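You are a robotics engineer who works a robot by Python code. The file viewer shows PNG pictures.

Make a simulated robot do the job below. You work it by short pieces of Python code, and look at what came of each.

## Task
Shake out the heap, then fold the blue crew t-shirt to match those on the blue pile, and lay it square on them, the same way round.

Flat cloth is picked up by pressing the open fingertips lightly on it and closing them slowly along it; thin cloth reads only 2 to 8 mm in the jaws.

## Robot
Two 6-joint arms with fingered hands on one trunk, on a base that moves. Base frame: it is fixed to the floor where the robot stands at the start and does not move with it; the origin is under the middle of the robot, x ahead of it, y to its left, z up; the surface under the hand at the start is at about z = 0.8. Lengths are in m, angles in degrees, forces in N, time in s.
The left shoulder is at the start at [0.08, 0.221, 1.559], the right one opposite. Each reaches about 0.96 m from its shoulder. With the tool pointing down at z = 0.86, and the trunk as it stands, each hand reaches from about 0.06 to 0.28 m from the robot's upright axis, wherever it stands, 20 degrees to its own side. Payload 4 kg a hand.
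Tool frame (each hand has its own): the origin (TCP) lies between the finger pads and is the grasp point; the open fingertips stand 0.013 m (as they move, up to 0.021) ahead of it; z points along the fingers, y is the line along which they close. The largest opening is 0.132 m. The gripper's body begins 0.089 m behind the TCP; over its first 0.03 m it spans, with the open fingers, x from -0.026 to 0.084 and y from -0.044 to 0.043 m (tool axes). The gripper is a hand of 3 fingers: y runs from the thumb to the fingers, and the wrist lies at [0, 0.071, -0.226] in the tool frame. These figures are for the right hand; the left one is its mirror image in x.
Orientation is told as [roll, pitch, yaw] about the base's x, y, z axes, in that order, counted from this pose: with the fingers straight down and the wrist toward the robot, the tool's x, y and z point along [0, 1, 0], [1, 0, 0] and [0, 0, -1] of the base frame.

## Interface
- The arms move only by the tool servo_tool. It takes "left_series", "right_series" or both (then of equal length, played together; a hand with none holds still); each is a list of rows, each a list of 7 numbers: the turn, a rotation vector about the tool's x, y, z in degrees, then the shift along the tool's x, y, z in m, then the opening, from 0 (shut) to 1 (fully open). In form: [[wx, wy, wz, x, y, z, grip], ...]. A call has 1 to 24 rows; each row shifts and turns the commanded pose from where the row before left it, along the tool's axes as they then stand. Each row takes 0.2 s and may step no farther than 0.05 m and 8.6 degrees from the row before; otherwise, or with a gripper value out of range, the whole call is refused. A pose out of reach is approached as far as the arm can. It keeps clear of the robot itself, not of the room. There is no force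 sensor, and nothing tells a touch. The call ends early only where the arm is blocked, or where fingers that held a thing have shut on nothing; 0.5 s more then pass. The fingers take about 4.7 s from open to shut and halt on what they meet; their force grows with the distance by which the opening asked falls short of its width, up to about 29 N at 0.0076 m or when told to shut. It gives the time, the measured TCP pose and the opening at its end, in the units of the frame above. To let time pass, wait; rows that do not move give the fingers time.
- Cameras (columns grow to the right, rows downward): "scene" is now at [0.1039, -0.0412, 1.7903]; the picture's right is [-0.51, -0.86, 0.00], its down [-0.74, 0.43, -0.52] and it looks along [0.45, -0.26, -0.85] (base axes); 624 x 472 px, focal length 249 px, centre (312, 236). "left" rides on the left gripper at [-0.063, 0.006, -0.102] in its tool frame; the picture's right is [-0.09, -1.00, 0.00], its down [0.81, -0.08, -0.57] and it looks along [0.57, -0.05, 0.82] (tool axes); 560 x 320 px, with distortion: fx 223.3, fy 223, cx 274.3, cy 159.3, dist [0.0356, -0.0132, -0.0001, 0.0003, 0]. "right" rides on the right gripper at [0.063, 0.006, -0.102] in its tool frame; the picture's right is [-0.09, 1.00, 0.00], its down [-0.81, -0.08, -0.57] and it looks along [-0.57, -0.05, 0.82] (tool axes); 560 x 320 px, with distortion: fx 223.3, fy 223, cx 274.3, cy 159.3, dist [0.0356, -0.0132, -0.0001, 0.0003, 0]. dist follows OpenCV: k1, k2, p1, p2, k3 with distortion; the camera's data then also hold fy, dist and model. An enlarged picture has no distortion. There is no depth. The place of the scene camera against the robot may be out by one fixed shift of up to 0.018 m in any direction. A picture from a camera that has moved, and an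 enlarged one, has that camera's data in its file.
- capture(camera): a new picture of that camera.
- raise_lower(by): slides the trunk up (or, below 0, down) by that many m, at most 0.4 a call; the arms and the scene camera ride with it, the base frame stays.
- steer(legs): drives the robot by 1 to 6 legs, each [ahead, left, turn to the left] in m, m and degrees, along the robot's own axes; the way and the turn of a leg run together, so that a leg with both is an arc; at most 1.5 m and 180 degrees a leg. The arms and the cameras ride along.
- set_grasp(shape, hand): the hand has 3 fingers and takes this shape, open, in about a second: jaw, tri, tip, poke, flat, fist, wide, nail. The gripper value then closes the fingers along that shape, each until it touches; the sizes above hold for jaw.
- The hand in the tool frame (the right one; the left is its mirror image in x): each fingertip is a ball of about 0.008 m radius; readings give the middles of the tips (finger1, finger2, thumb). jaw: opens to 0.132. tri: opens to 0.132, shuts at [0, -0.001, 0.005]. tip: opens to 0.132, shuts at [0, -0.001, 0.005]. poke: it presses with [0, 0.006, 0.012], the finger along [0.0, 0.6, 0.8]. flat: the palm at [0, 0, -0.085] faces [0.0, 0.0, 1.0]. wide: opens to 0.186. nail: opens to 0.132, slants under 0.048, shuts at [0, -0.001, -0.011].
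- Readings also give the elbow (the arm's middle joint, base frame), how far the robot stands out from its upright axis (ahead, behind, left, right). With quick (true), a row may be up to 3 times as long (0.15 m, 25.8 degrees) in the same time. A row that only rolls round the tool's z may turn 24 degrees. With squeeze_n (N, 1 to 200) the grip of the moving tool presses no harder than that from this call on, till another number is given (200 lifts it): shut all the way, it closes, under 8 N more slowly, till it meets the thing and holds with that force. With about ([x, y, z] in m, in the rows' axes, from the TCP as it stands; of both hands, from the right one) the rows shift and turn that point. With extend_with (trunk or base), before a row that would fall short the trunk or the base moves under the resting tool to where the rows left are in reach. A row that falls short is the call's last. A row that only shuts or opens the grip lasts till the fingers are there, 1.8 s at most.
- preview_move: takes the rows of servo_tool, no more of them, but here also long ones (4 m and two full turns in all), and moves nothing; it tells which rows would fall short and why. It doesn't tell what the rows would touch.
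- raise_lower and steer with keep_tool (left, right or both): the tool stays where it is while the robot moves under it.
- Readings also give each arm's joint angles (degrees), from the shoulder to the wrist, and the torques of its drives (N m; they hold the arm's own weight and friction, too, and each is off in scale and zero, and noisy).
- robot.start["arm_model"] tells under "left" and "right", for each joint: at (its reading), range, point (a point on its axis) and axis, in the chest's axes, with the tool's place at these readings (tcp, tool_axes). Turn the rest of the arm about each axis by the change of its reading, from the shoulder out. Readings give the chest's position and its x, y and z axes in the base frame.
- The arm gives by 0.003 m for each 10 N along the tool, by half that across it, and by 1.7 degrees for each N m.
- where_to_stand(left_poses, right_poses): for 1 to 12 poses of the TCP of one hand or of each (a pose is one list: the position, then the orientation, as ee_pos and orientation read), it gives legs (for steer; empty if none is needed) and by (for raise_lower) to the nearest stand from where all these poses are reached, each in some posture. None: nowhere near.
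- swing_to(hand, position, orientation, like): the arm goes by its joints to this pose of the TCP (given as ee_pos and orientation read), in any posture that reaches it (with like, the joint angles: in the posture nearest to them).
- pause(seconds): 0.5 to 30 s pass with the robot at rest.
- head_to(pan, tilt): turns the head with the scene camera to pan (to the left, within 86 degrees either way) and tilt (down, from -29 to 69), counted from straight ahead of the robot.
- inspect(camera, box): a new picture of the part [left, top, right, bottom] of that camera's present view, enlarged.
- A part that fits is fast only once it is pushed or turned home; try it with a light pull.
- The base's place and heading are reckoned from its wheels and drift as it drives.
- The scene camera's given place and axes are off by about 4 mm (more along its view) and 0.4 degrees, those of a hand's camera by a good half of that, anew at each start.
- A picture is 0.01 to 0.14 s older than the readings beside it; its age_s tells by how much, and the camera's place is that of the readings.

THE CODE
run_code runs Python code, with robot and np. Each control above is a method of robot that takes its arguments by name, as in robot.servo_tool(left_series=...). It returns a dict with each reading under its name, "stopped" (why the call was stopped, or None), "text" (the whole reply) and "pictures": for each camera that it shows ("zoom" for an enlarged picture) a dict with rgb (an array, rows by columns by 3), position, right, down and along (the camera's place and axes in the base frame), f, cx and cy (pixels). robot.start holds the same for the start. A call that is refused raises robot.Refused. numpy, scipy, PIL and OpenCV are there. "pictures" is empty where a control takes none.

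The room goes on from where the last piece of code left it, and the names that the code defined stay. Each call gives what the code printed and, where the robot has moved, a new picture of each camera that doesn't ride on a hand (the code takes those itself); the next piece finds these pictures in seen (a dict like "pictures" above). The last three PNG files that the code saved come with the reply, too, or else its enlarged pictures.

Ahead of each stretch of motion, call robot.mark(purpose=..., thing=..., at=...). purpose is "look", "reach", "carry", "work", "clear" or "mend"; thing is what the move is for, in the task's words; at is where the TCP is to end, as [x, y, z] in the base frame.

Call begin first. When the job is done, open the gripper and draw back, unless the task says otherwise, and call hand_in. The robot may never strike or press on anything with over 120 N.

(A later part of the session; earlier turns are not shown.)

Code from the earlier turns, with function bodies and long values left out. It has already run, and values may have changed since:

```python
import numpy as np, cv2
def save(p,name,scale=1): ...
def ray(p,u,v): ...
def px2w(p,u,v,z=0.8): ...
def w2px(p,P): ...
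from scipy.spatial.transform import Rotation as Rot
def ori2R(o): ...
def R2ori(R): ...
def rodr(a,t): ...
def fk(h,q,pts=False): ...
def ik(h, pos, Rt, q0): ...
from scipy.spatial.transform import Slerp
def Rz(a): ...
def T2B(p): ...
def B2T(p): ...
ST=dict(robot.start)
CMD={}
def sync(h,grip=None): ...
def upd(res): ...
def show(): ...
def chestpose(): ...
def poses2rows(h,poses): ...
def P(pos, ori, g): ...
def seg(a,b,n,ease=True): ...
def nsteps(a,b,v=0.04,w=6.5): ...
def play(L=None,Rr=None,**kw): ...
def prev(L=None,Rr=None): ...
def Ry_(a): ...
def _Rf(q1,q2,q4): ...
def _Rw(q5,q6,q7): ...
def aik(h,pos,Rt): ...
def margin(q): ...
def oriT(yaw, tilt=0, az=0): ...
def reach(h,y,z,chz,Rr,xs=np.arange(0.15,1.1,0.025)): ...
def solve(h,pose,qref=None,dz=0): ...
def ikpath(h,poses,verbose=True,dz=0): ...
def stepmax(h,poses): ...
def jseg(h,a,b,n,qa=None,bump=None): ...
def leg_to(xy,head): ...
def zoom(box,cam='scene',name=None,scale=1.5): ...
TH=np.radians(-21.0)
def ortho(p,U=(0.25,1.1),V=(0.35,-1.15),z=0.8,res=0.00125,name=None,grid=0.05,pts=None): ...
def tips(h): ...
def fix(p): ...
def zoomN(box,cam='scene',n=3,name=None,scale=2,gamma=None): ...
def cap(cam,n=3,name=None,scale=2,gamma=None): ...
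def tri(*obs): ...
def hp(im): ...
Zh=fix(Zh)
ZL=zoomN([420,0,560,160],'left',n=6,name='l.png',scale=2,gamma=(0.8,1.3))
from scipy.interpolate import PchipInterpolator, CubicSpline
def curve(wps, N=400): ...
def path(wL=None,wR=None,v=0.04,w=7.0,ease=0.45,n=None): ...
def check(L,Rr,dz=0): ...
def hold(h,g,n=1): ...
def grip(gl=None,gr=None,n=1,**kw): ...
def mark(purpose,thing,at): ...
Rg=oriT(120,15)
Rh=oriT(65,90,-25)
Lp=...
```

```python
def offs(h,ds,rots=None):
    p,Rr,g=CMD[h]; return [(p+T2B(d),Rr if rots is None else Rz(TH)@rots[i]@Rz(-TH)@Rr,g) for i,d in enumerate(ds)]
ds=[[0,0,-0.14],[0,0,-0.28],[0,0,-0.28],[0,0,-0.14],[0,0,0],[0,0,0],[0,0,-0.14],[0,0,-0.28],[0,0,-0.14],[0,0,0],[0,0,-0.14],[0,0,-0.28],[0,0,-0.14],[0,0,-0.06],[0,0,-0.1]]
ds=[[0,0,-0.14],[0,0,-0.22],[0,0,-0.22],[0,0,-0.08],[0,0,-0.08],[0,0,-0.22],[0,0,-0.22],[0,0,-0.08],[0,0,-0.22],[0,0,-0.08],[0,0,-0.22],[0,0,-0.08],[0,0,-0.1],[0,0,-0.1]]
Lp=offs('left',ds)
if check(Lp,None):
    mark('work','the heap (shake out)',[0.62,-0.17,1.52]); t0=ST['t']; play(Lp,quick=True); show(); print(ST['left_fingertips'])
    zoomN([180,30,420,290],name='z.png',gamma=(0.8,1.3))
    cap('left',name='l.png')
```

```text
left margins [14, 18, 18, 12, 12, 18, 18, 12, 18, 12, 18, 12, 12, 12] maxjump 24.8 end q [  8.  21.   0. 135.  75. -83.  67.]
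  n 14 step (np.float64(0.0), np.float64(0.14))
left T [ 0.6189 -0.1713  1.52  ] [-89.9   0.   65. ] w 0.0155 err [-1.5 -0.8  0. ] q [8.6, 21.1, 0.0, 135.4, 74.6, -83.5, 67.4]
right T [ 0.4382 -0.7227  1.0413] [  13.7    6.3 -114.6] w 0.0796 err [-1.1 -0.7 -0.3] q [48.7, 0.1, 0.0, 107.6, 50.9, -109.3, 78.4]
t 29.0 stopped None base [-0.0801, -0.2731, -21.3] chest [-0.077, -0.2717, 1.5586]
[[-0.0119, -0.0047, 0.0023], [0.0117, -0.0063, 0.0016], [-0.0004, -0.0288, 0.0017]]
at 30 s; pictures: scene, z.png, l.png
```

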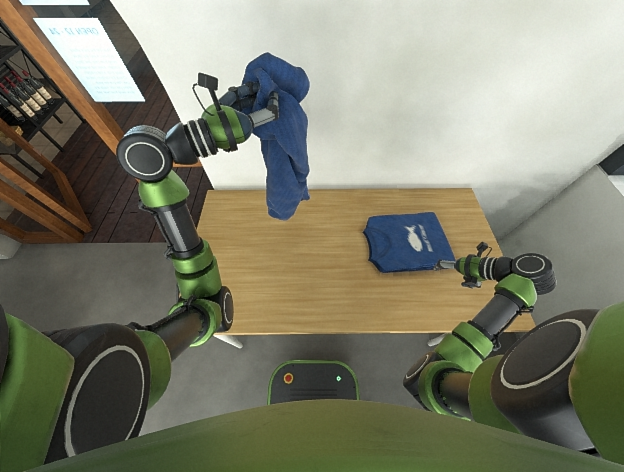

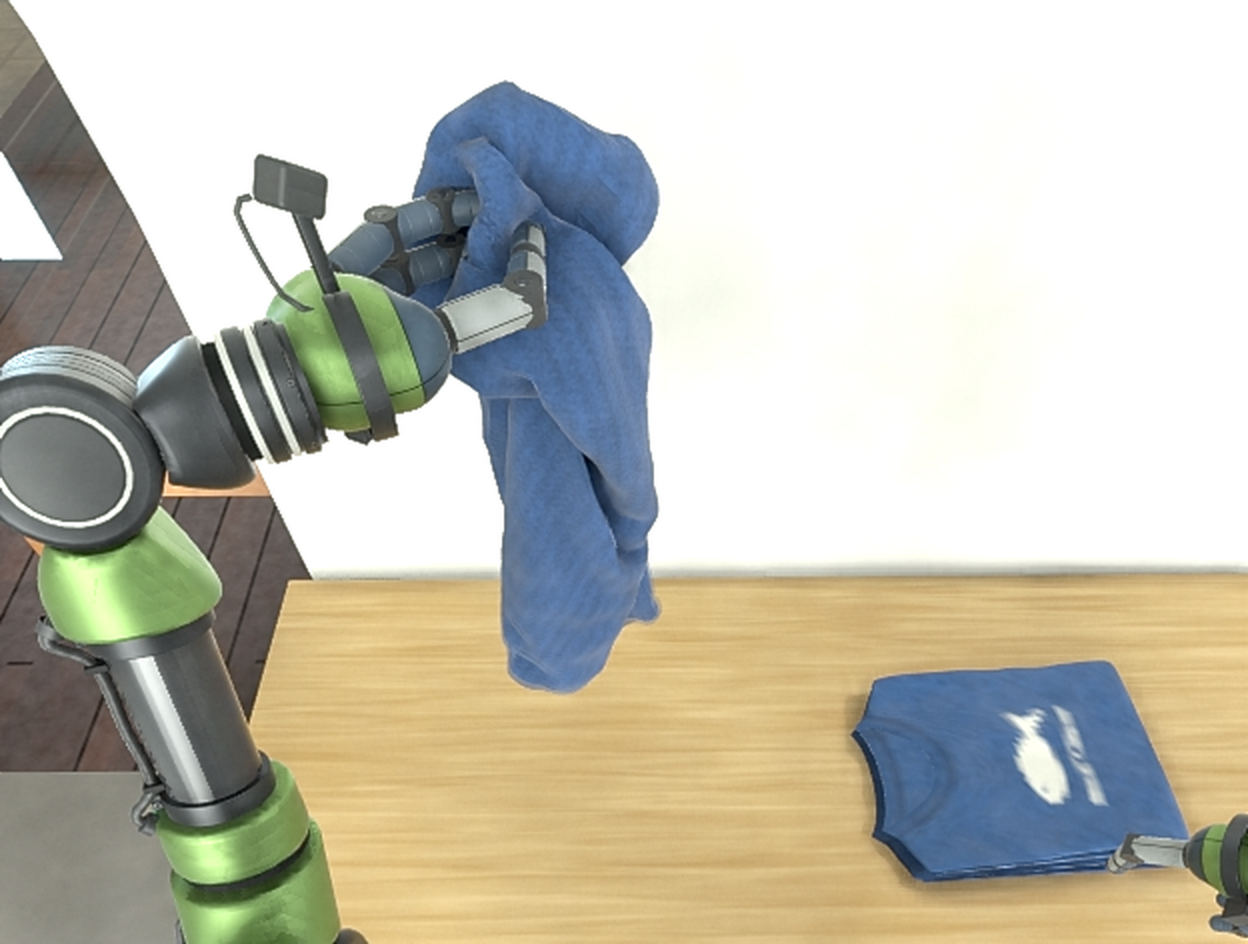

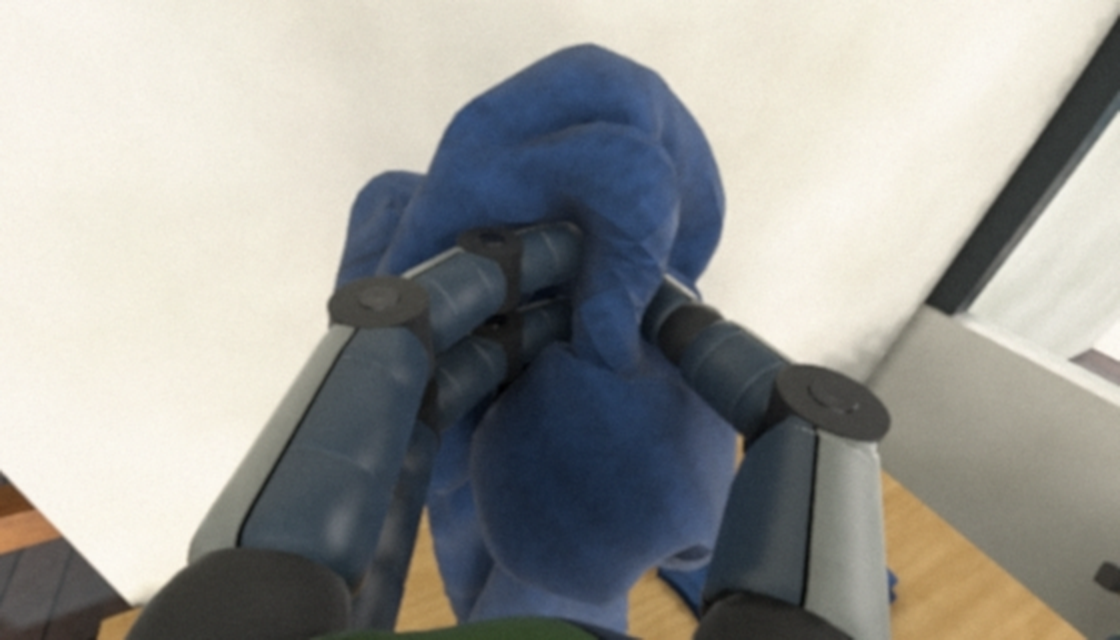

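```python
Z1=zoomN([240,145,344,223],name='z1.png',gamma=(0.8,1.4),n=4)
Z2=zoomN([225,50,345,140],name='z2.png',gamma=(0.8,1.4),n=4)
cap('right',name='r.png')
```

```text
at 31 s; pictures: z1.png, z2.png, r.png
```

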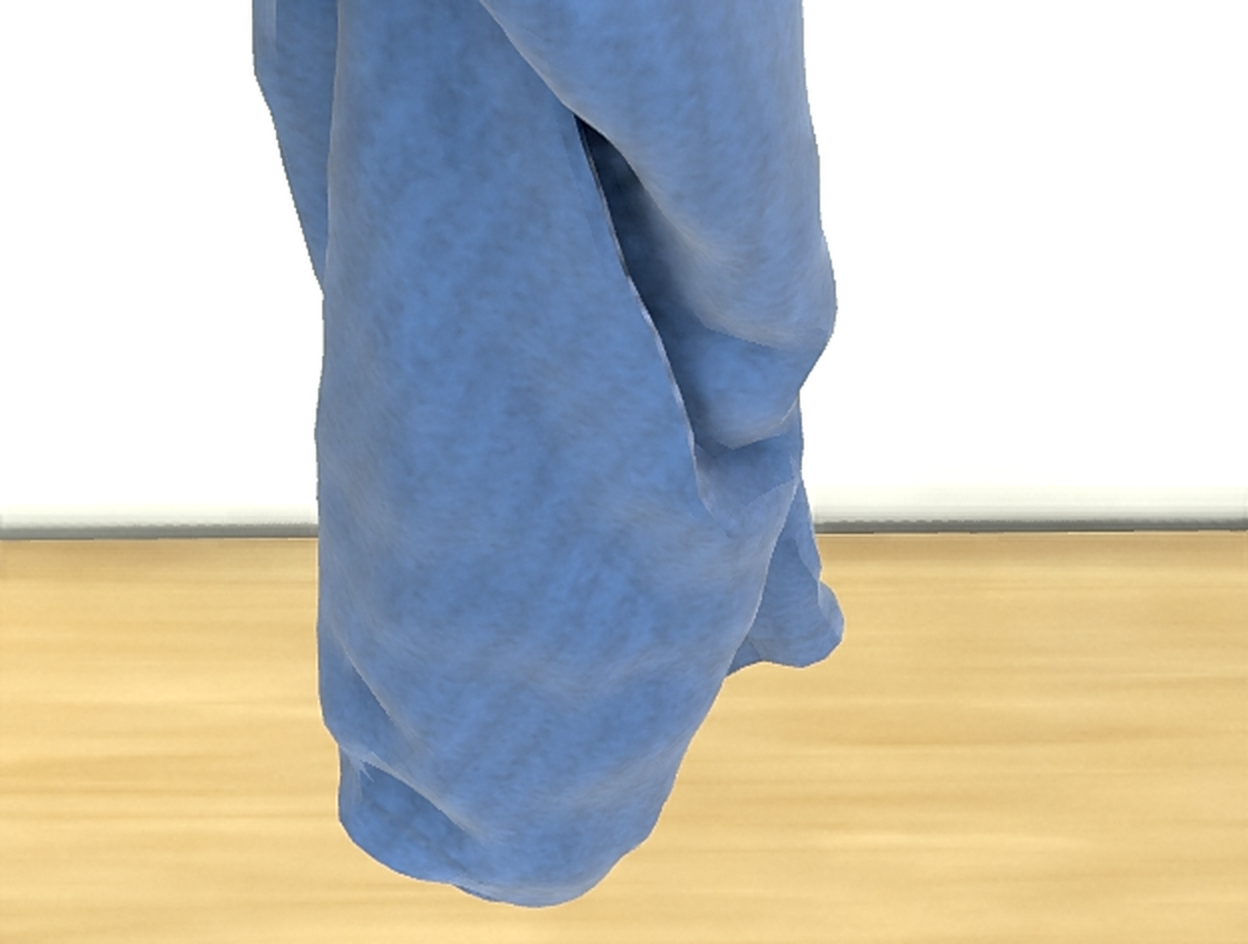

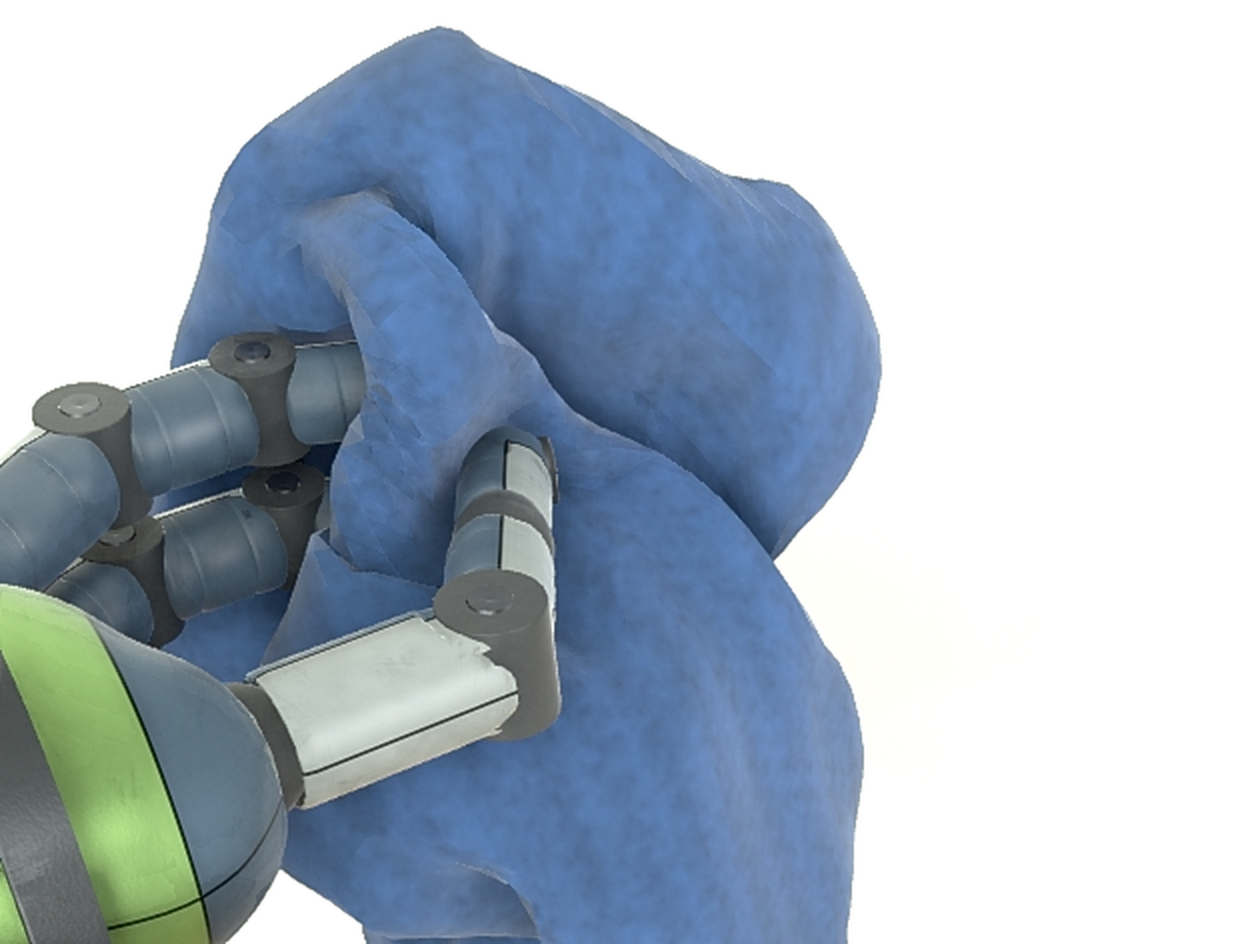

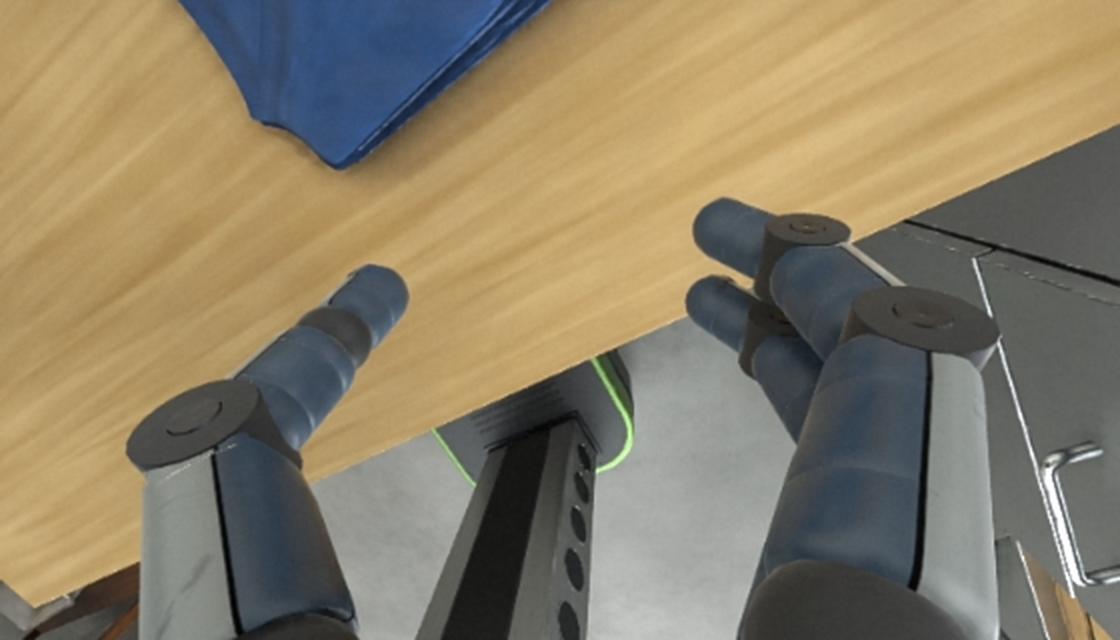

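```python
def oriH(az,el=0,roll=0):
    # fingers point to azimuth az, elevation el; roll=0: tool y (thumb->fingers) points to the right of the fingers
    z=np.array([np.cos(np.radians(el))*np.cos(np.radians(az)),np.cos(np.radians(el))*np.sin(np.radians(az)),np.sin(np.radians(el))])
    y=np.array([np.sin(np.radians(az)),-np.cos(np.radians(az)),0]); x=np.cross(y,z)
    return np.c_[x,y,z]@Rz(np.radians(roll))
print(oriH(0).round(2),oriT(-90,90).round(2))
for pos in ([0.50,-0.47,1.27],[0.58,-0.5,1.27],[0.62,-0.22,1.25]):
  for az in (30,45,60,75):
    for el,roll in ((10,0),(10,45),(10,90),(0,180)):
        q=solve('right',P(pos,oriH(az,el,roll),0.6)); print(pos,az,el,roll,None if q is None else (q.round(0),round(margin(q))))
```

```text
[[ 0.  0.  1.]
 [ 0. -1.  0.]
 [ 1.  0.  0.]] [[ 0.  0.  1.]
 [ 0. -1.  0.]
 [ 1.  0. -0.]]
[0.5, -0.47, 1.27] 30 10 0 (array([ 30., -15.,   0., 119., 100., -98.,   8.]), 17)
[0.5, -0.47, 1.27] 30 10 45 (array([ 26., -17.,   0., 112., 126., -87.,  35.]), 28)
[0.5, -0.47, 1.27] 30 10 90 (array([ 18., -23.,   0., 113., 148., -65.,  56.]), 16)
[0.5, -0.47, 1.27] 30 0 180 (array([  7., -33.,   0., 137., 167.,  15., 103.]), -3)
[0.5, -0.47, 1.27] 45 10 0 (array([  31.,   -6.,    0.,  110.,  105., -113.,   13.]), 2)
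[0.5, -0.47, 1.27] 45 10 45 (array([  28.,   -9.,    0.,  105.,  128., -101.,   46.]), 14)
[0.5, -0.47, 1.27] 45 10 90 (array([ 25., -16.,   0., 108., 142., -76.,  75.]), 22)
[0.5, -0.47, 1.27] 45 0 180 (array([  22.,  -26.,    0.,  133.,   60.,  -32., -146.]), 14)
[0.5, -0.47, 1.27] 60 10 0 (array([  29.,    3.,    0.,  100.,  110., -126.,   16.]), -11)
[0.5, -0.47, 1.27] 60 10 45 (array([  28.,   -0.,    0.,   96.,  132., -112.,   56.]), 3)
[0.5, -0.47, 1.27] 60 10 90 (array([ 27.,  -8.,   0., 100., 140., -86.,  89.]), 24)
[0.5, -0.47, 1.27] 60 0 180 (array([  29.,  -17.,    0.,  127.,   74.,  -52., -155.]), 17)
[0.5, -0.47, 1.27] 75 10 0 (array([  26.,   12.,    0.,   89.,  115., -137.,   19.]), -22)
[0.5, -0.47, 1.27] 75 10 45 (array([  25.,    8.,    0.,   86.,  137., -122.,   64.]), -7)
[0.5, -0.47, 1.27] 75 10 90 (array([ 26.,   1.,   0.,  92., 141., -95., 100.]), 20)
[0.5, -0.47, 1.27] 75 0 180 (array([  31.,   -8.,    0.,  119.,   81.,  -68., -157.]), 15)
[0.58, -0.5, 1.27] 30 10 0 (array([ 28.,  -2.,   0., 106., 100., -96.,   9.]), 19)
[0.58, -0.5, 1.27] 30 10 45 (array([ 25.,  -4.,   0., 101., 125., -86.,  35.]), 29)
[0.58, -0.5, 1.27] 30 10 90 (array([ 19., -10.,   0., 103., 147., -63.,  58.]), 17)
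[0.58, -0.5, 1.27] 30 0 180 (array([ 11., -18.,   0., 128.,   4., -20., -93.]), 19)
[0.58, -0.5, 1.27] 45 10 0 (array([  29.,    7.,    0.,   96.,  104., -112.,   10.]), 3)
[0.58, -0.5, 1.27] 45 10 45 (array([  27.,    4.,    0.,   91.,  128., -100.,   45.]), 15)
[0.58, -0.5, 1.27] 45 10 90 (array([ 24.,  -3.,   0.,  95., 142., -75.,  75.]), 22)
[0.58, -0.5, 1.27] 45 0 180 (array([  21.,  -12.,    0.,  123.,   55.,  -33., -140.]), 24)
[0.58, -0.5, 1.27] 60 10 0 (array([  27.,   17.,    0.,   83.,  107., -126.,   11.]), -11)
[0.58, -0.5, 1.27] 60 10 45 (array([  26.,   13.,    0.,   79.,  131., -113.,   52.]), 2)
[0.58, -0.5, 1.27] 60 10 90 (array([ 25.,   5.,   0.,  86., 140., -86.,  88.]), 24)
[0.58, -0.5, 1.27] 60 0 180 (array([  27.,   -4.,    0.,  115.,   72.,  -51., -152.]), 20)
[0.58, -0.5, 1.27] 75 10 0 (array([  25.,   26.,    0.,   69.,  107., -139.,   10.]), -24)
[0.58, -0.5, 1.27] 75 10 45 (array([  24.,   23.,    0.,   66.,  134., -125.,   59.]), -10)
[0.58, -0.5, 1.27] 75 10 90 (array([ 25.,  14.,   0.,  74., 141., -97.,  97.]), 18)
[0.58, -0.5, 1.27] 75 0 180 (array([  29.,    5.,    0.,  105.,   81.,  -66., -158.]), 14)
[0.62, -0.22, 1.25] 30 10 0 (array([-17.,  -0.,   0., 101.,  92., -53.,   1.]), 46)
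[0.62, -0.22, 1.25] 30 10 45 (array([-20.,   0.,   0.,  92., 135., -53.,   2.]), 29)
[0.62, -0.22, 1.25] 30 10 90 (array([-28.,   0.,   0.,  89., 178., -51.,   3.]), -14)
[0.62, -0.22, 1.25] 30 0 180 (array([-39.,  -1.,   0., 108., -75., -51., -23.]), 39)
[0.62, -0.22, 1.25] 45 10 0 (array([-10.,   6.,   0.,  94.,  95., -75.,   1.]), 40)
[0.62, -0.22, 1.25] 45 10 45 (array([-13.,   5.,   0.,  86., 128., -70.,  18.]), 36)
[0.62, -0.22, 1.25] 45 10 90 (array([-20.,   2.,   0.,  86., 161., -56.,  31.]), 3)
[0.62, -0.22, 1.25] 45 0 180 (array([-29.,  -3.,   0., 111., 124.,  29., 142.]), 30)
[0.62, -0.22, 1.25] 60 10 0 (array([ -7.,  14.,   0.,  83.,  98., -93.,   1.]), 22)
[0.62, -0.22, 1.25] 60 10 45 (array([ -9.,  13.,   0.,  77., 126., -87.,  28.]), 28)
[0.62, -0.22, 1.25] 60 10 90 (array([-14.,   8.,   0.,  80., 149., -66.,  53.]), 15)
[0.62, -0.22, 1.25] 60 0 180 (array([-20.,  -1.,   0., 109.,   2., -17., -92.]), 38)
[0.62, -0.22, 1.25] 75 10 0 (array([  -5.,   25.,    0.,   68.,   99., -110.,   -1.]), 5)
[0.62, -0.22, 1.25] 75 10 45 (array([  -7.,   23.,    0.,   62.,  125., -103.,   34.]), 12)
[0.62, -0.22, 1.25] 75 10 90 (array([-10.,  15.,   0.,  70., 144., -79.,  68.]), 20)
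[0.62, -0.22, 1.25] 75 0 180 (array([ -12.,    4.,    0.,  103.,   56.,  -28., -143.]), 29)
at 31 s; pictures: none, as the robot has not moved
```

```python
g=P([0.52,-0.40,1.30],oriH(44,8,0),0.6)
Rp=jseg('right',tuple(CMD['right']),g,15); print(stepmax('right',Rp))
print(np.array([B2T(p[0]) for p in Rp]).round(2).tolist())
if check(None,Rp) and stepmax('right',Rp)[0]<8.5 and stepmax('right',Rp)[1]<0.05:
    mark('reach','the blue t-shirt',[0.52,-0.40,1.30]); play(None,Rp); show()
    Rc=cap('right',name='r.png',gamma=(0.8,1.4),n=4)
```

```text
(np.float64(8.9), np.float64(0.039))
[[0.45, -0.71, 1.05], [0.47, -0.7, 1.05], [0.48, -0.68, 1.06], [0.5, -0.65, 1.08], [0.51, -0.63, 1.09], [0.53, -0.6, 1.11], [0.54, -0.57, 1.13], [0.55, -0.54, 1.16], [0.55, -0.51, 1.18], [0.55, -0.48, 1.21], [0.54, -0.46, 1.23], [0.54, -0.44, 1.25], [0.53, -0.42, 1.27], [0.53, -0.41, 1.29], [0.52, -0.4, 1.3]]
right margins [7, 7, 8, 8, 9, 10, 10, 11, 12, 12, 13, 14, 14, 14, 15] maxjump 5.3 end q [  18.   -7.    0.  118.  101. -100.   17.]
  n 15 step (np.float64(8.9), np.float64(0.039))
at 31 s; pictures: none, as the robot has not moved
```

```python
def jmove(h,g,bump=None,v=0.046,w=8.2):
    for n in range(3,80):
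        s=jseg(h,tuple(CMD[h]),g,n,bump=bump); a,b=stepmax(h,s)
        if a<w and b<v: return s
Rp=jmove('right',g)
if check(None,Rp):
    mark('reach','the blue t-shirt',[0.52,-0.40,1.30]); play(None,Rp); show()
    Rc=cap('right',name='r.png',gamma=(0.8,1.4),n=4)
```

```text
right margins [7, 7, 8, 8, 9, 9, 10, 10, 11, 12, 12, 13, 13, 14, 14, 14, 15] maxjump 4.6 end q [  18.   -7.    0.  118.  101. -100.   17.]
  n 17 step (np.float64(7.8), np.float64(0.035))
left T [ 0.6198 -0.1708  1.5198] [-89.9   0.   65. ] w 0.0155 err [-0.5 -0.7 -0.2] q [8.6, 21.1, 0.0, 135.5, 74.6, -83.5, 67.4]
right T [ 0.52   -0.4009  1.2997] [ 98.    0.1 -46. ] w 0.0796 err [-0.3 -0.8 -0.3] q [18.8, -7.6, 0.0, 118.6, 100.7, -100.1, 17.5]
t 34.9 stopped None base [-0.08, -0.2732, -21.3] chest [-0.0757, -0.2716, 1.5586]
at 35 s; pictures: scene, r.png
```

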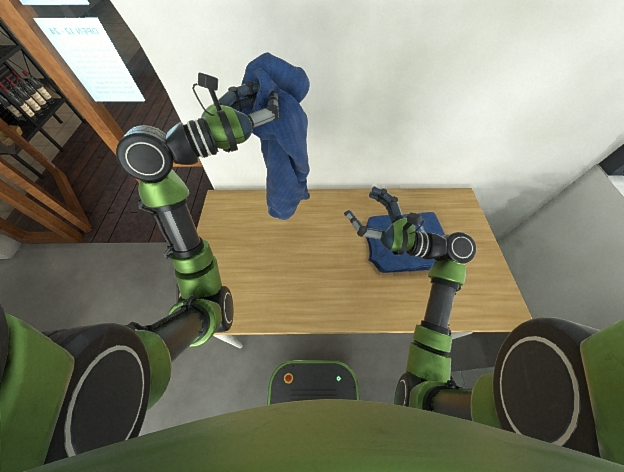

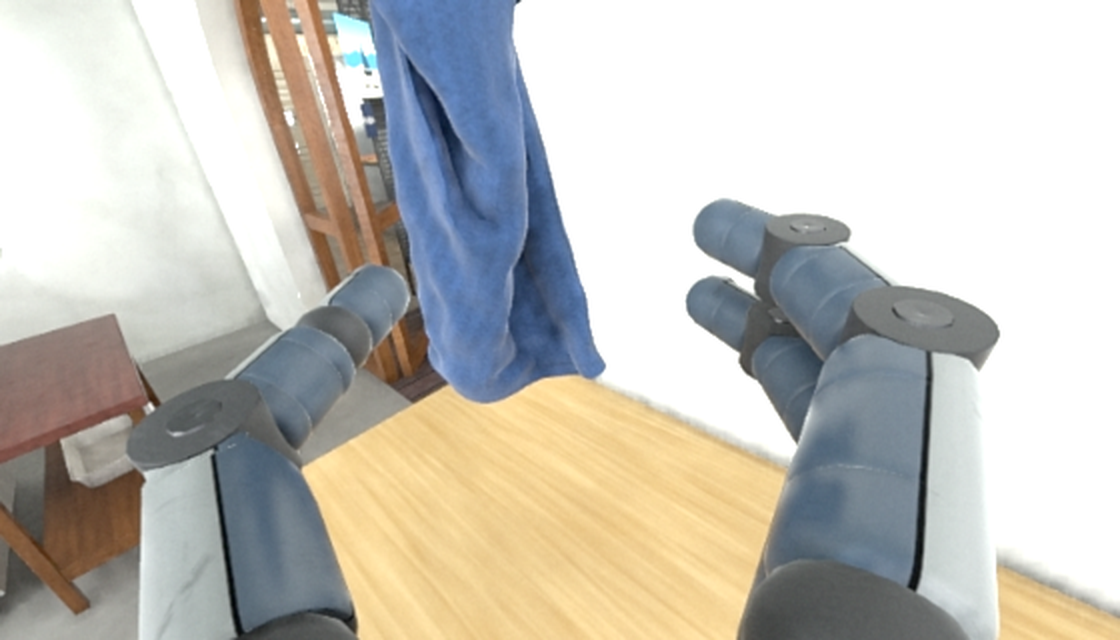

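```python
ZR=zoomN([130,80,360,211],'right',n=6,name='r1.png',gamma=(0.9,1.4))
ZR2=zoomN([120,0,350,131],'right',n=6,name='r2.png',gamma=(0.9,1.4))
Z1=zoomN([240,145,344,223],name='z1.png',gamma=(0.9,1.6),n=4)
print('far tip',tri((Z1,835/2,645/2),(Rc,603/2,370/2)))
print('near bottom',tri((Z1,545/2,903/2),(Rc,485/2,402/2)))
print('slit top',tri((Z1,577/2,118/2),(Rc,408/2,60/2)))
```

```text
far tip (array([ 0.6966, -0.2671,  1.1214]), [0.0052, 0.0052])
near bottom (array([ 0.6257, -0.1821,  1.0901]), [0.0041, 0.0041])
slit top (array([ 0.6092, -0.2132,  1.3737]), [0.0052, 0.0052])
at 35 s; pictures: r1.png, r2.png, z1.png
```

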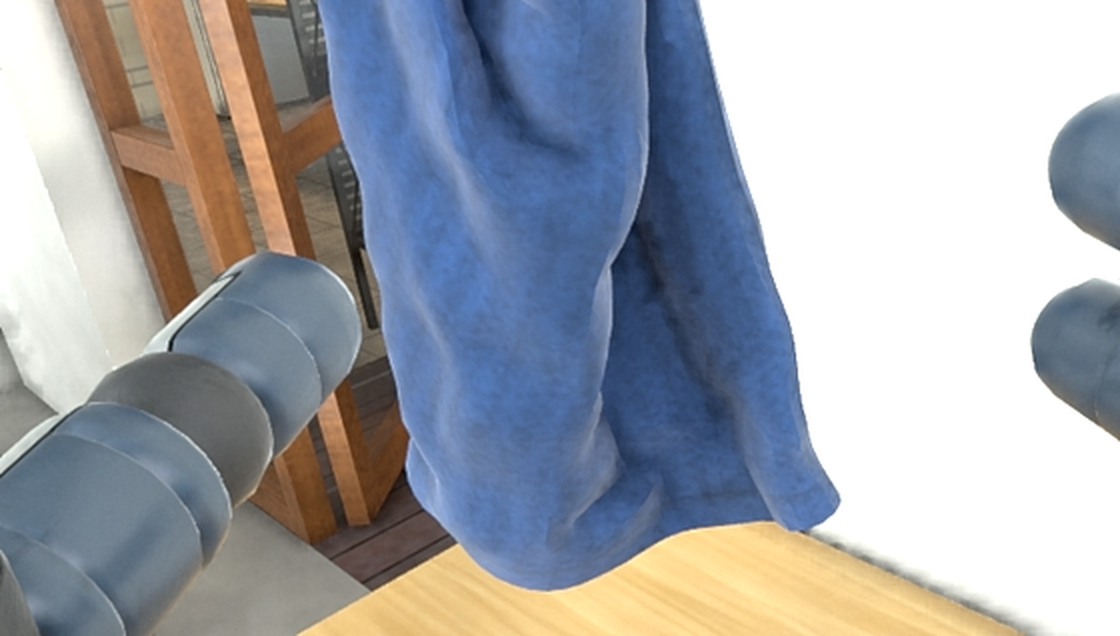

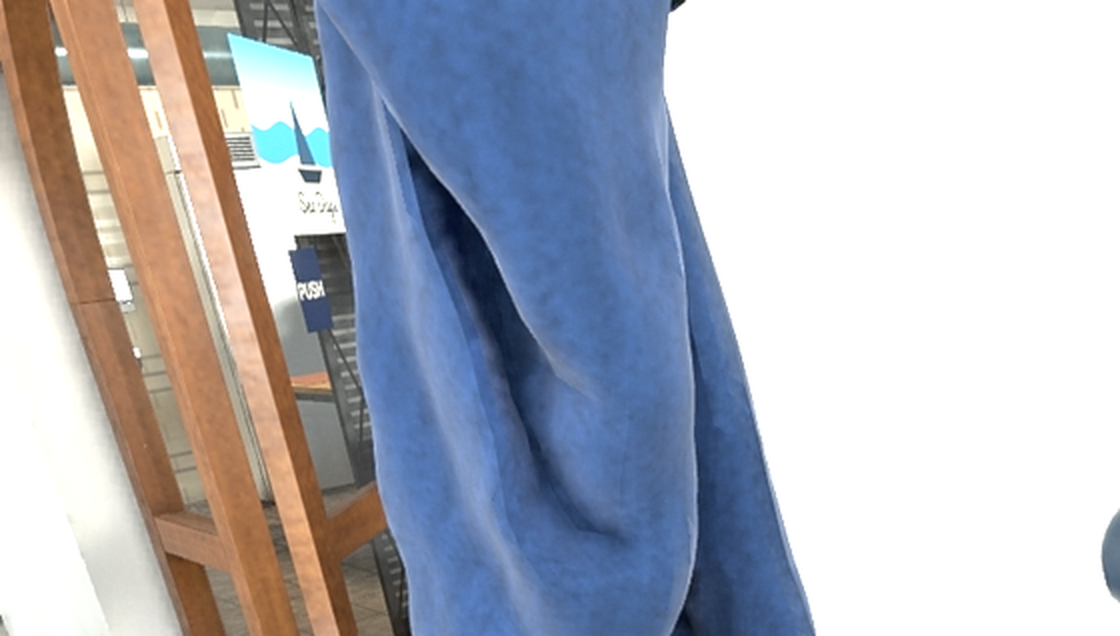

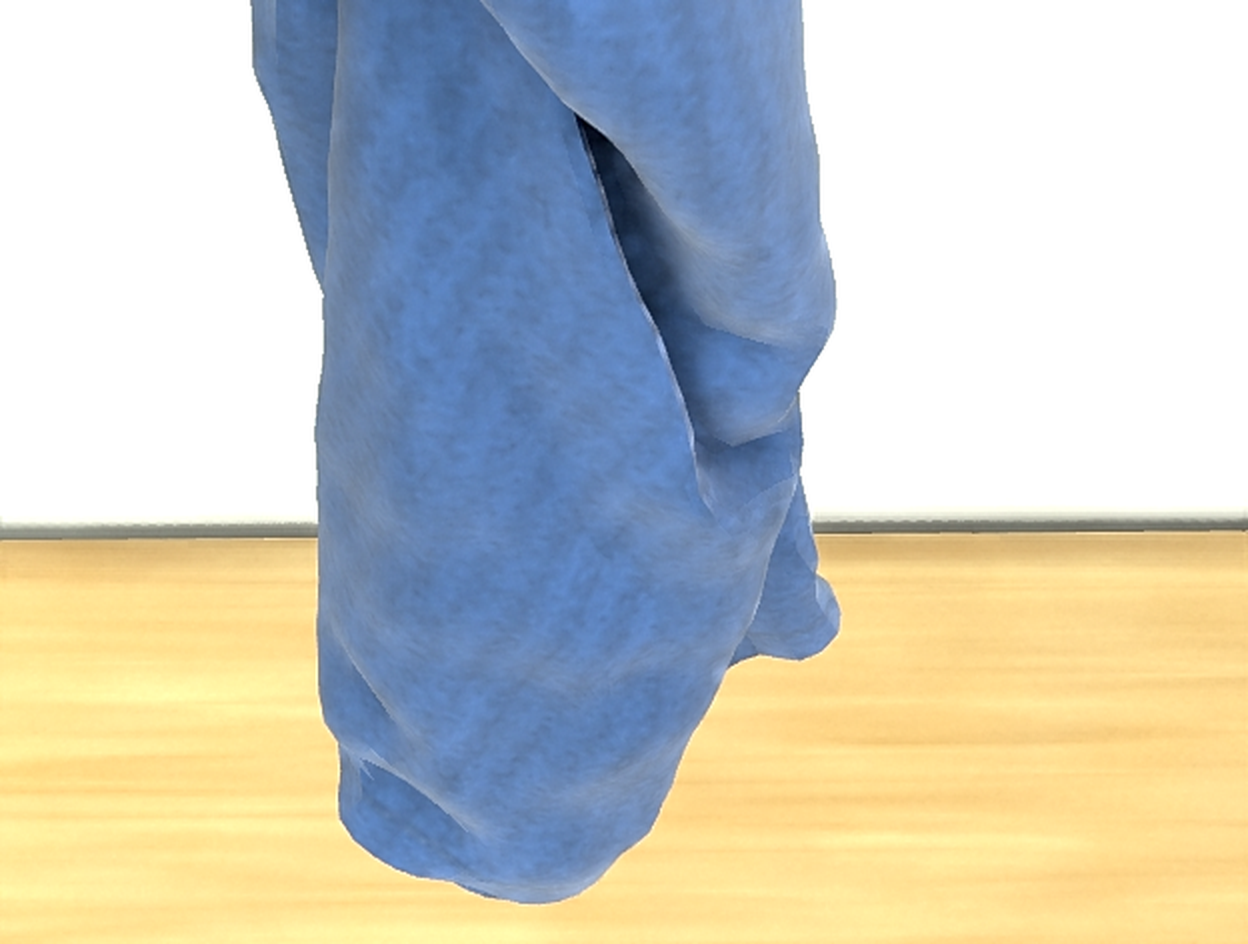

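```python
Rg=oriH(65,-5,0); tgt=np.array([0.697,-0.255,1.15])
pre=tgt-0.06*Rg[:,2]
print(solve('right',P(tgt,Rg,0.5)).round(0))
_,Rp=path(None,[P(pre,Rg,0.5)])
if check(None,Rp):
    mark('reach','the hem of the blue t-shirt',tgt); play(None,Rp); show()
    Rc=cap('right',name='r.png',gamma=(0.9,1.3),n=4)
    Z1=zoomN([250,150,370,240],name='z1.png',gamma=(0.9,1.4),n=3)
```

```text
[  -2.   33.    0.   47.   84. -103.   -8.]
right margins [14, 13, 12, 10, 9, 7, 6, 6] maxjump 10.4 end q [   4.   27.    0.   58.   84. -109.   -4.]
  n 8 step (np.float64(3.8), np.float64(0.035))
left T [ 0.6191 -0.1708  1.52  ] [-89.9   0.   65. ] w 0.0155 err [-1.1 -0.4  0. ] q [8.6, 21.0, 0.0, 135.8, 74.6, -83.5, 67.6]
right T [ 0.6708 -0.3093  1.1553] [ 85.1   0.  -25.1] w 0.0657 err [-0.9  0.3  0.1] q [4.1, 25.8, 0.0, 60.3, 84.7, -109.0, -2.5]
t 37.3 stopped None base [-0.08, -0.2732, -21.3] chest [-0.0748, -0.2719, 1.5586]
at 38 s; pictures: scene, r.png, z1.png
```

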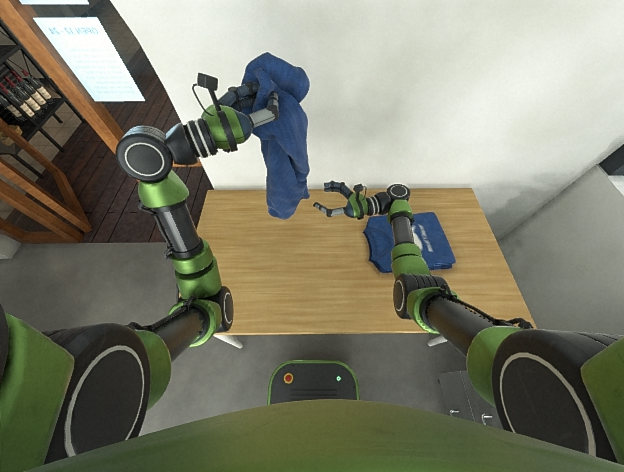

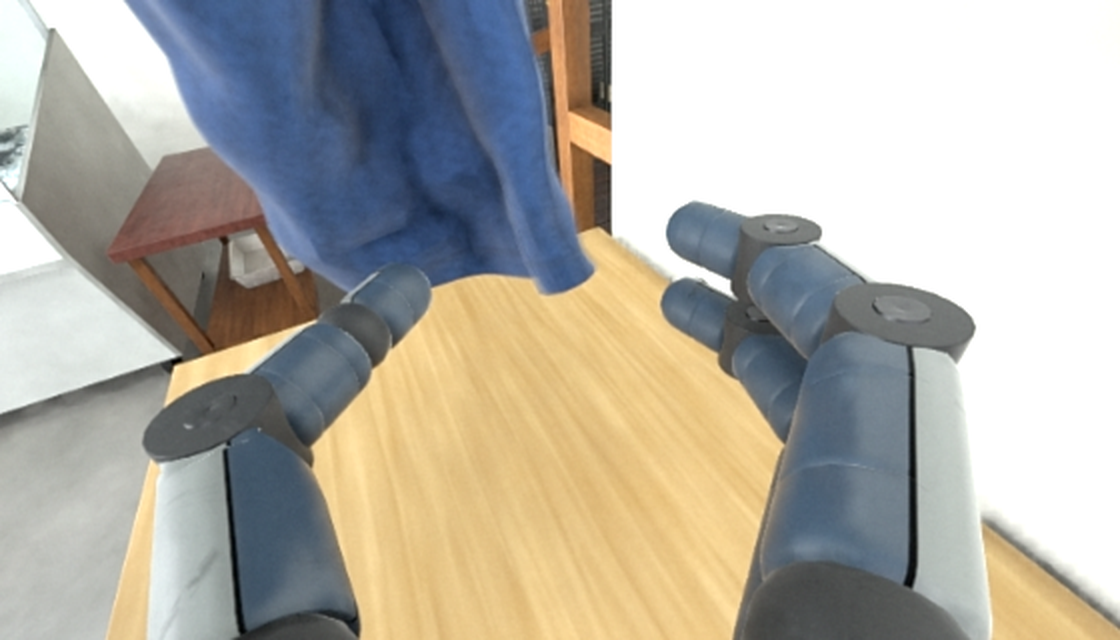

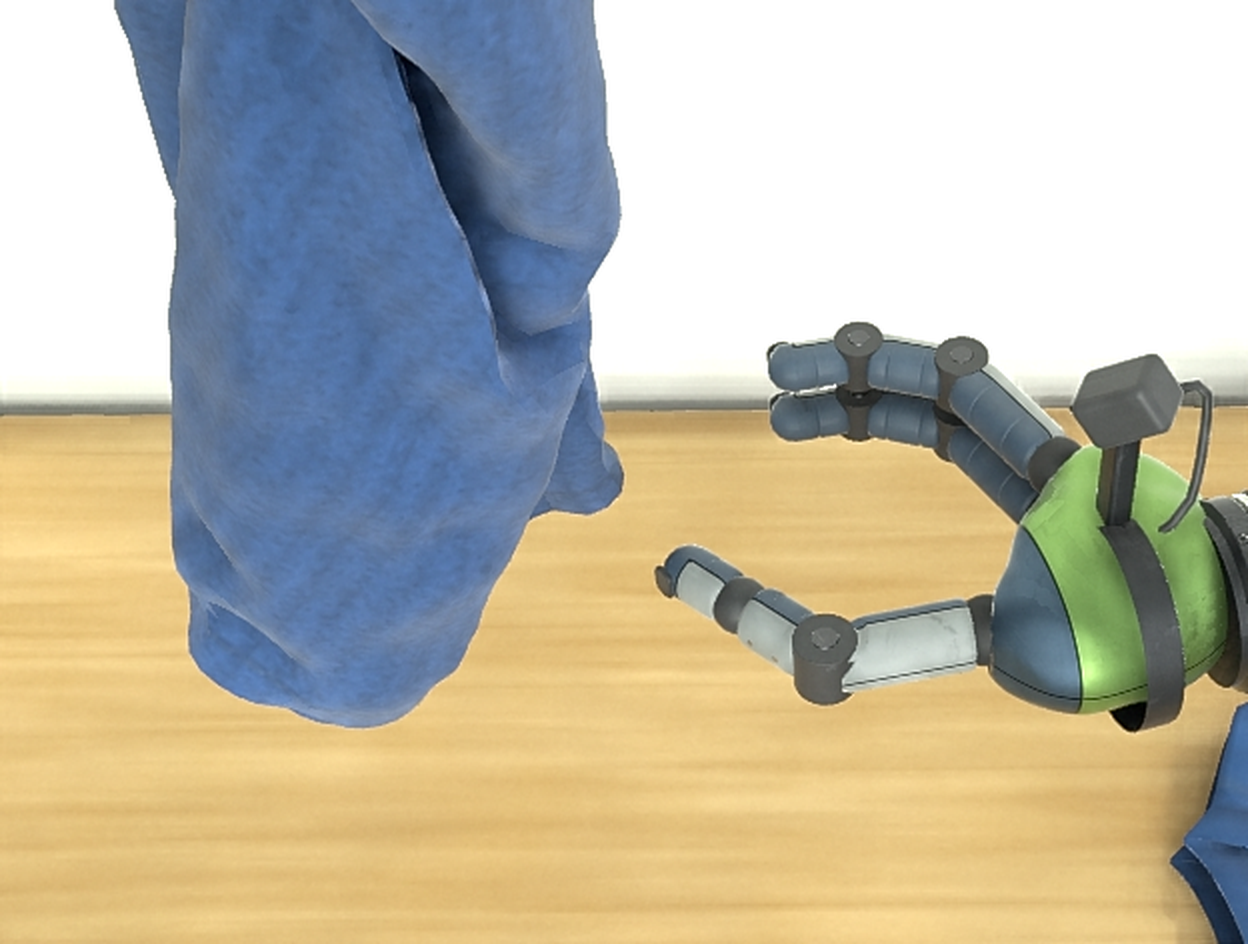

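```python
X,e=tri((Z1,615/2,498/2),(Rc,570/2,286/2)); print(X,e)
print(tri((Z1,590/2,370/2),(Rc,540/2,170/2)))
tgt=X+np.array([0.004,0.022,0.028]); print(tgt)
_,Rp=path(None,[P(tgt,Rg,0.45)],v=0.025)
if check(None,Rp) and e[0]<0.008:
    mark('reach','the hem of the blue t-shirt',tgt); play(None,Rp)
    cap('right',name='r0.png',gamma=(0.9,1.3),n=2)
    grip(gr=0,n=2); show(); print(ST['right_fingertips'])
    Rc=cap('right',name='r.png',gamma=(0.9,1.3),n=2)
    Z1=zoomN([250,150,370,240],name='z1.png',gamma=(0.9,1.4),n=2)
```

```text
[ 0.7    -0.2641  1.1172] [0.0015, 0.0015]
(array([ 0.7001, -0.2569,  1.1694]), [0.0051, 0.0051])
[ 0.704  -0.2421  1.1452]
right margins [7, 9, 11, 12, 13] maxjump 4.2 end q [  -3.   35.    0.   43.   83. -102.  -10.]
  n 5 step (np.float64(0.0), np.float64(0.021))
left T [ 0.6198 -0.1705  1.5198] [-89.9   0.   65. ] w 0.0155 err [-0.4 -0.4 -0.2] q [8.6, 21.0, 0.0, 135.8, 74.6, -83.5, 67.6]
right T [ 0.7036 -0.2418  1.1451] [ 85.1   0.  -25.1] w 0.0 err [-0.3  0.4 -0.1] q [-3.0, 33.3, 0.0, 46.2, 83.9, -101.4, -8.5]
t 42.6 stopped None base [-0.08, -0.2732, -21.3] chest [-0.0741, -0.2718, 1.5586]
[[0.0127, 0.0039, 0.0055], [-0.012, 0.0072, 0.0058], [-0.0004, -0.0068, 0.0054]]
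at 43 s; pictures: scene, r0.png, r.png, z1.png
```

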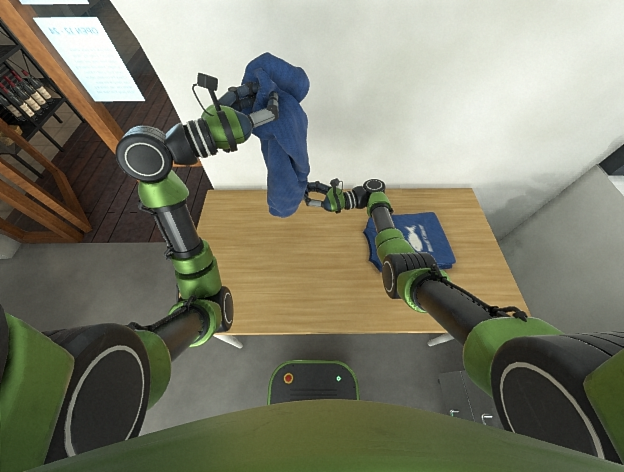

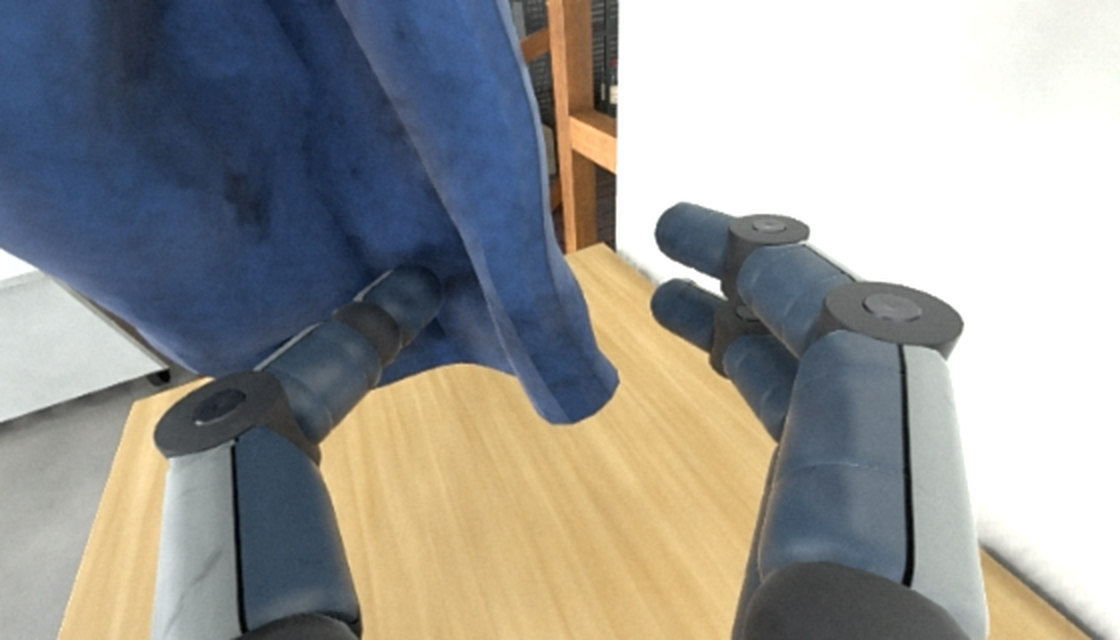

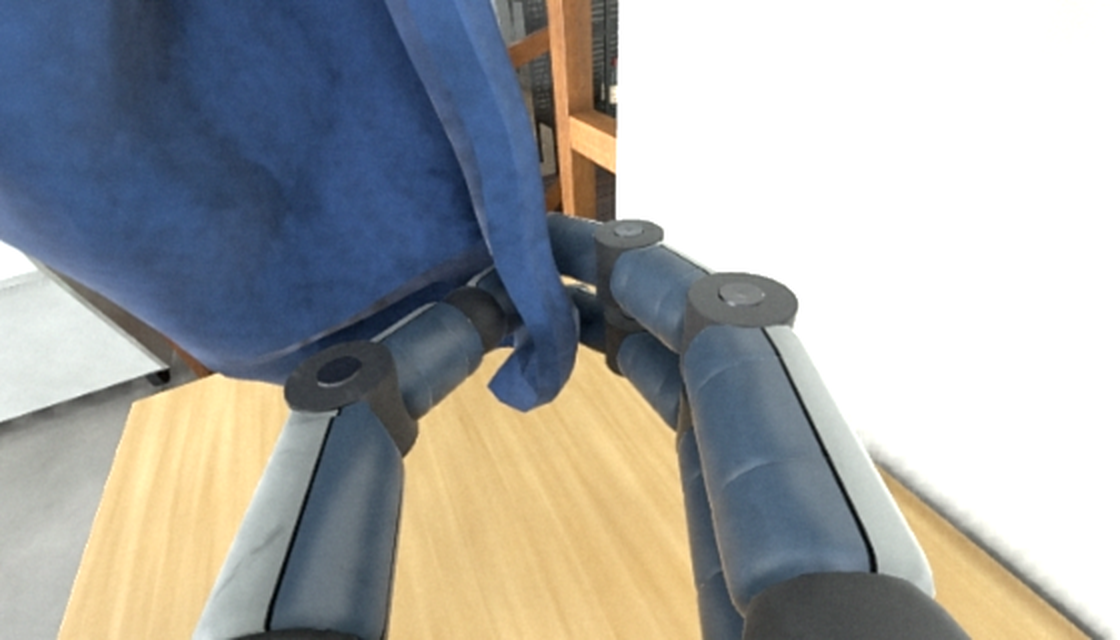

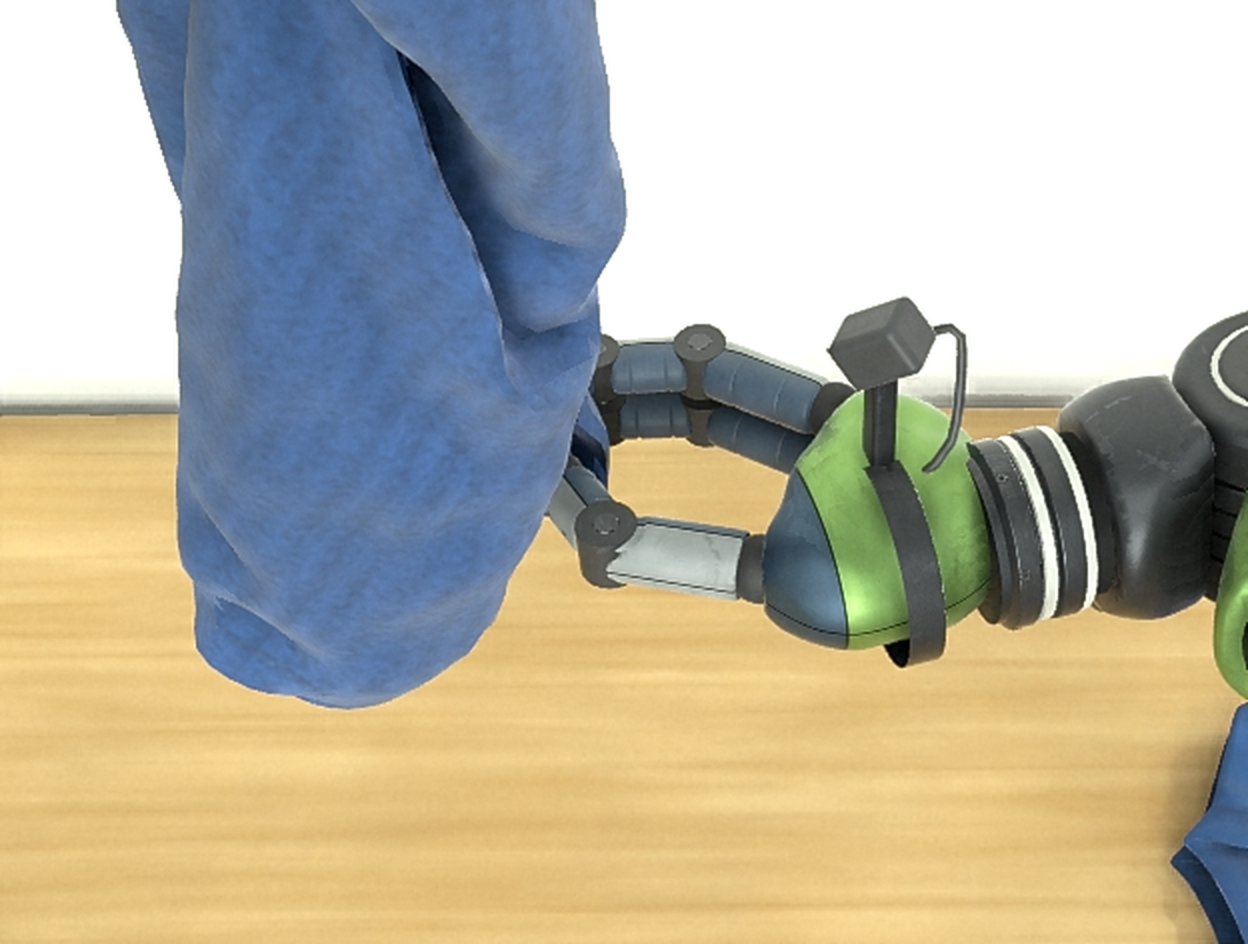

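```python
wR=[P([0.69,-0.40,1.33],oriH(55,-5),0),P([0.66,-0.36,1.58],oriH(38,0),0)]
wL=[P([0.62,-0.12,1.44],oriT(65,85,-25),0),P([0.60,-0.11,1.36],oriT(70,70,-25),0)]
Lp,Rp=path(wL,wR)
print([round(np.linalg.norm(a[0]-b[0]),2) for a,b in zip(Lp,Rp)])
if check(Lp,Rp):
    mark('work','the blue t-shirt (shake out)',[0.66,-0.36,1.58]); play(Lp,Rp); show(); print(ST['right_fingertips'])
    Rc=cap('right',name='r.png',gamma=(0.9,1.3),n=2)
    Z1=zoomN([170,30,450,240],name='z1.png',gamma=(0.9,1.4),n=2)
```

```text
[np.float64(0.38), np.float64(0.37), np.float64(0.35), np.float64(0.34), np.float64(0.33), np.float64(0.32), np.float64(0.31), np.float64(0.3), np.float64(0.3), np.float64(0.3), np.float64(0.3), np.float64(0.31), np.float64(0.32), np.float64(0.33), np.float64(0.34)]
left margins [12, 13, 14, 14, 15, 16, 16, 16, 17, 17, 17, 17, 17, 17, 16] maxjump 1.5 end q [ 18.   9.   0. 131.  77. -95.  67.]
  n 15 step (np.float64(2.6), np.float64(0.015))
right margins [12, 10, 8, 7, 5, 5, 6, 8, 11, 15, 18, 21, 24, 26, 27] maxjump 6.8 end q [  7.  37.   0. 119.  86. -88.  66.]
  n 15 step (np.float64(2.9), np.float64(0.038))
left T [ 0.5996 -0.1105  1.3602] [-69.9   4.9  66.7] w 0.0155 err [-0.5 -0.4  0.2] q [18.0, 8.9, 0.0, 131.3, 77.5, -95.1, 67.1]
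right T [ 0.6594 -0.3612  1.5802] [ 90.3   0.1 -51.9] w 0.0 err [-1.  -0.9  0.2] q [7.1, 36.6, 0.0, 120.4, 86.0, -87.9, 66.8]
t 46.6 stopped None base [-0.08, -0.2732, -21.3] chest [-0.0748, -0.2718, 1.5586]
[[0.0127, 0.0039, 0.0055], [-0.012, 0.0072, 0.0058], [-0.0004, -0.0068, 0.0054]]
at 47 s; pictures: scene, r.png, z1.png
```

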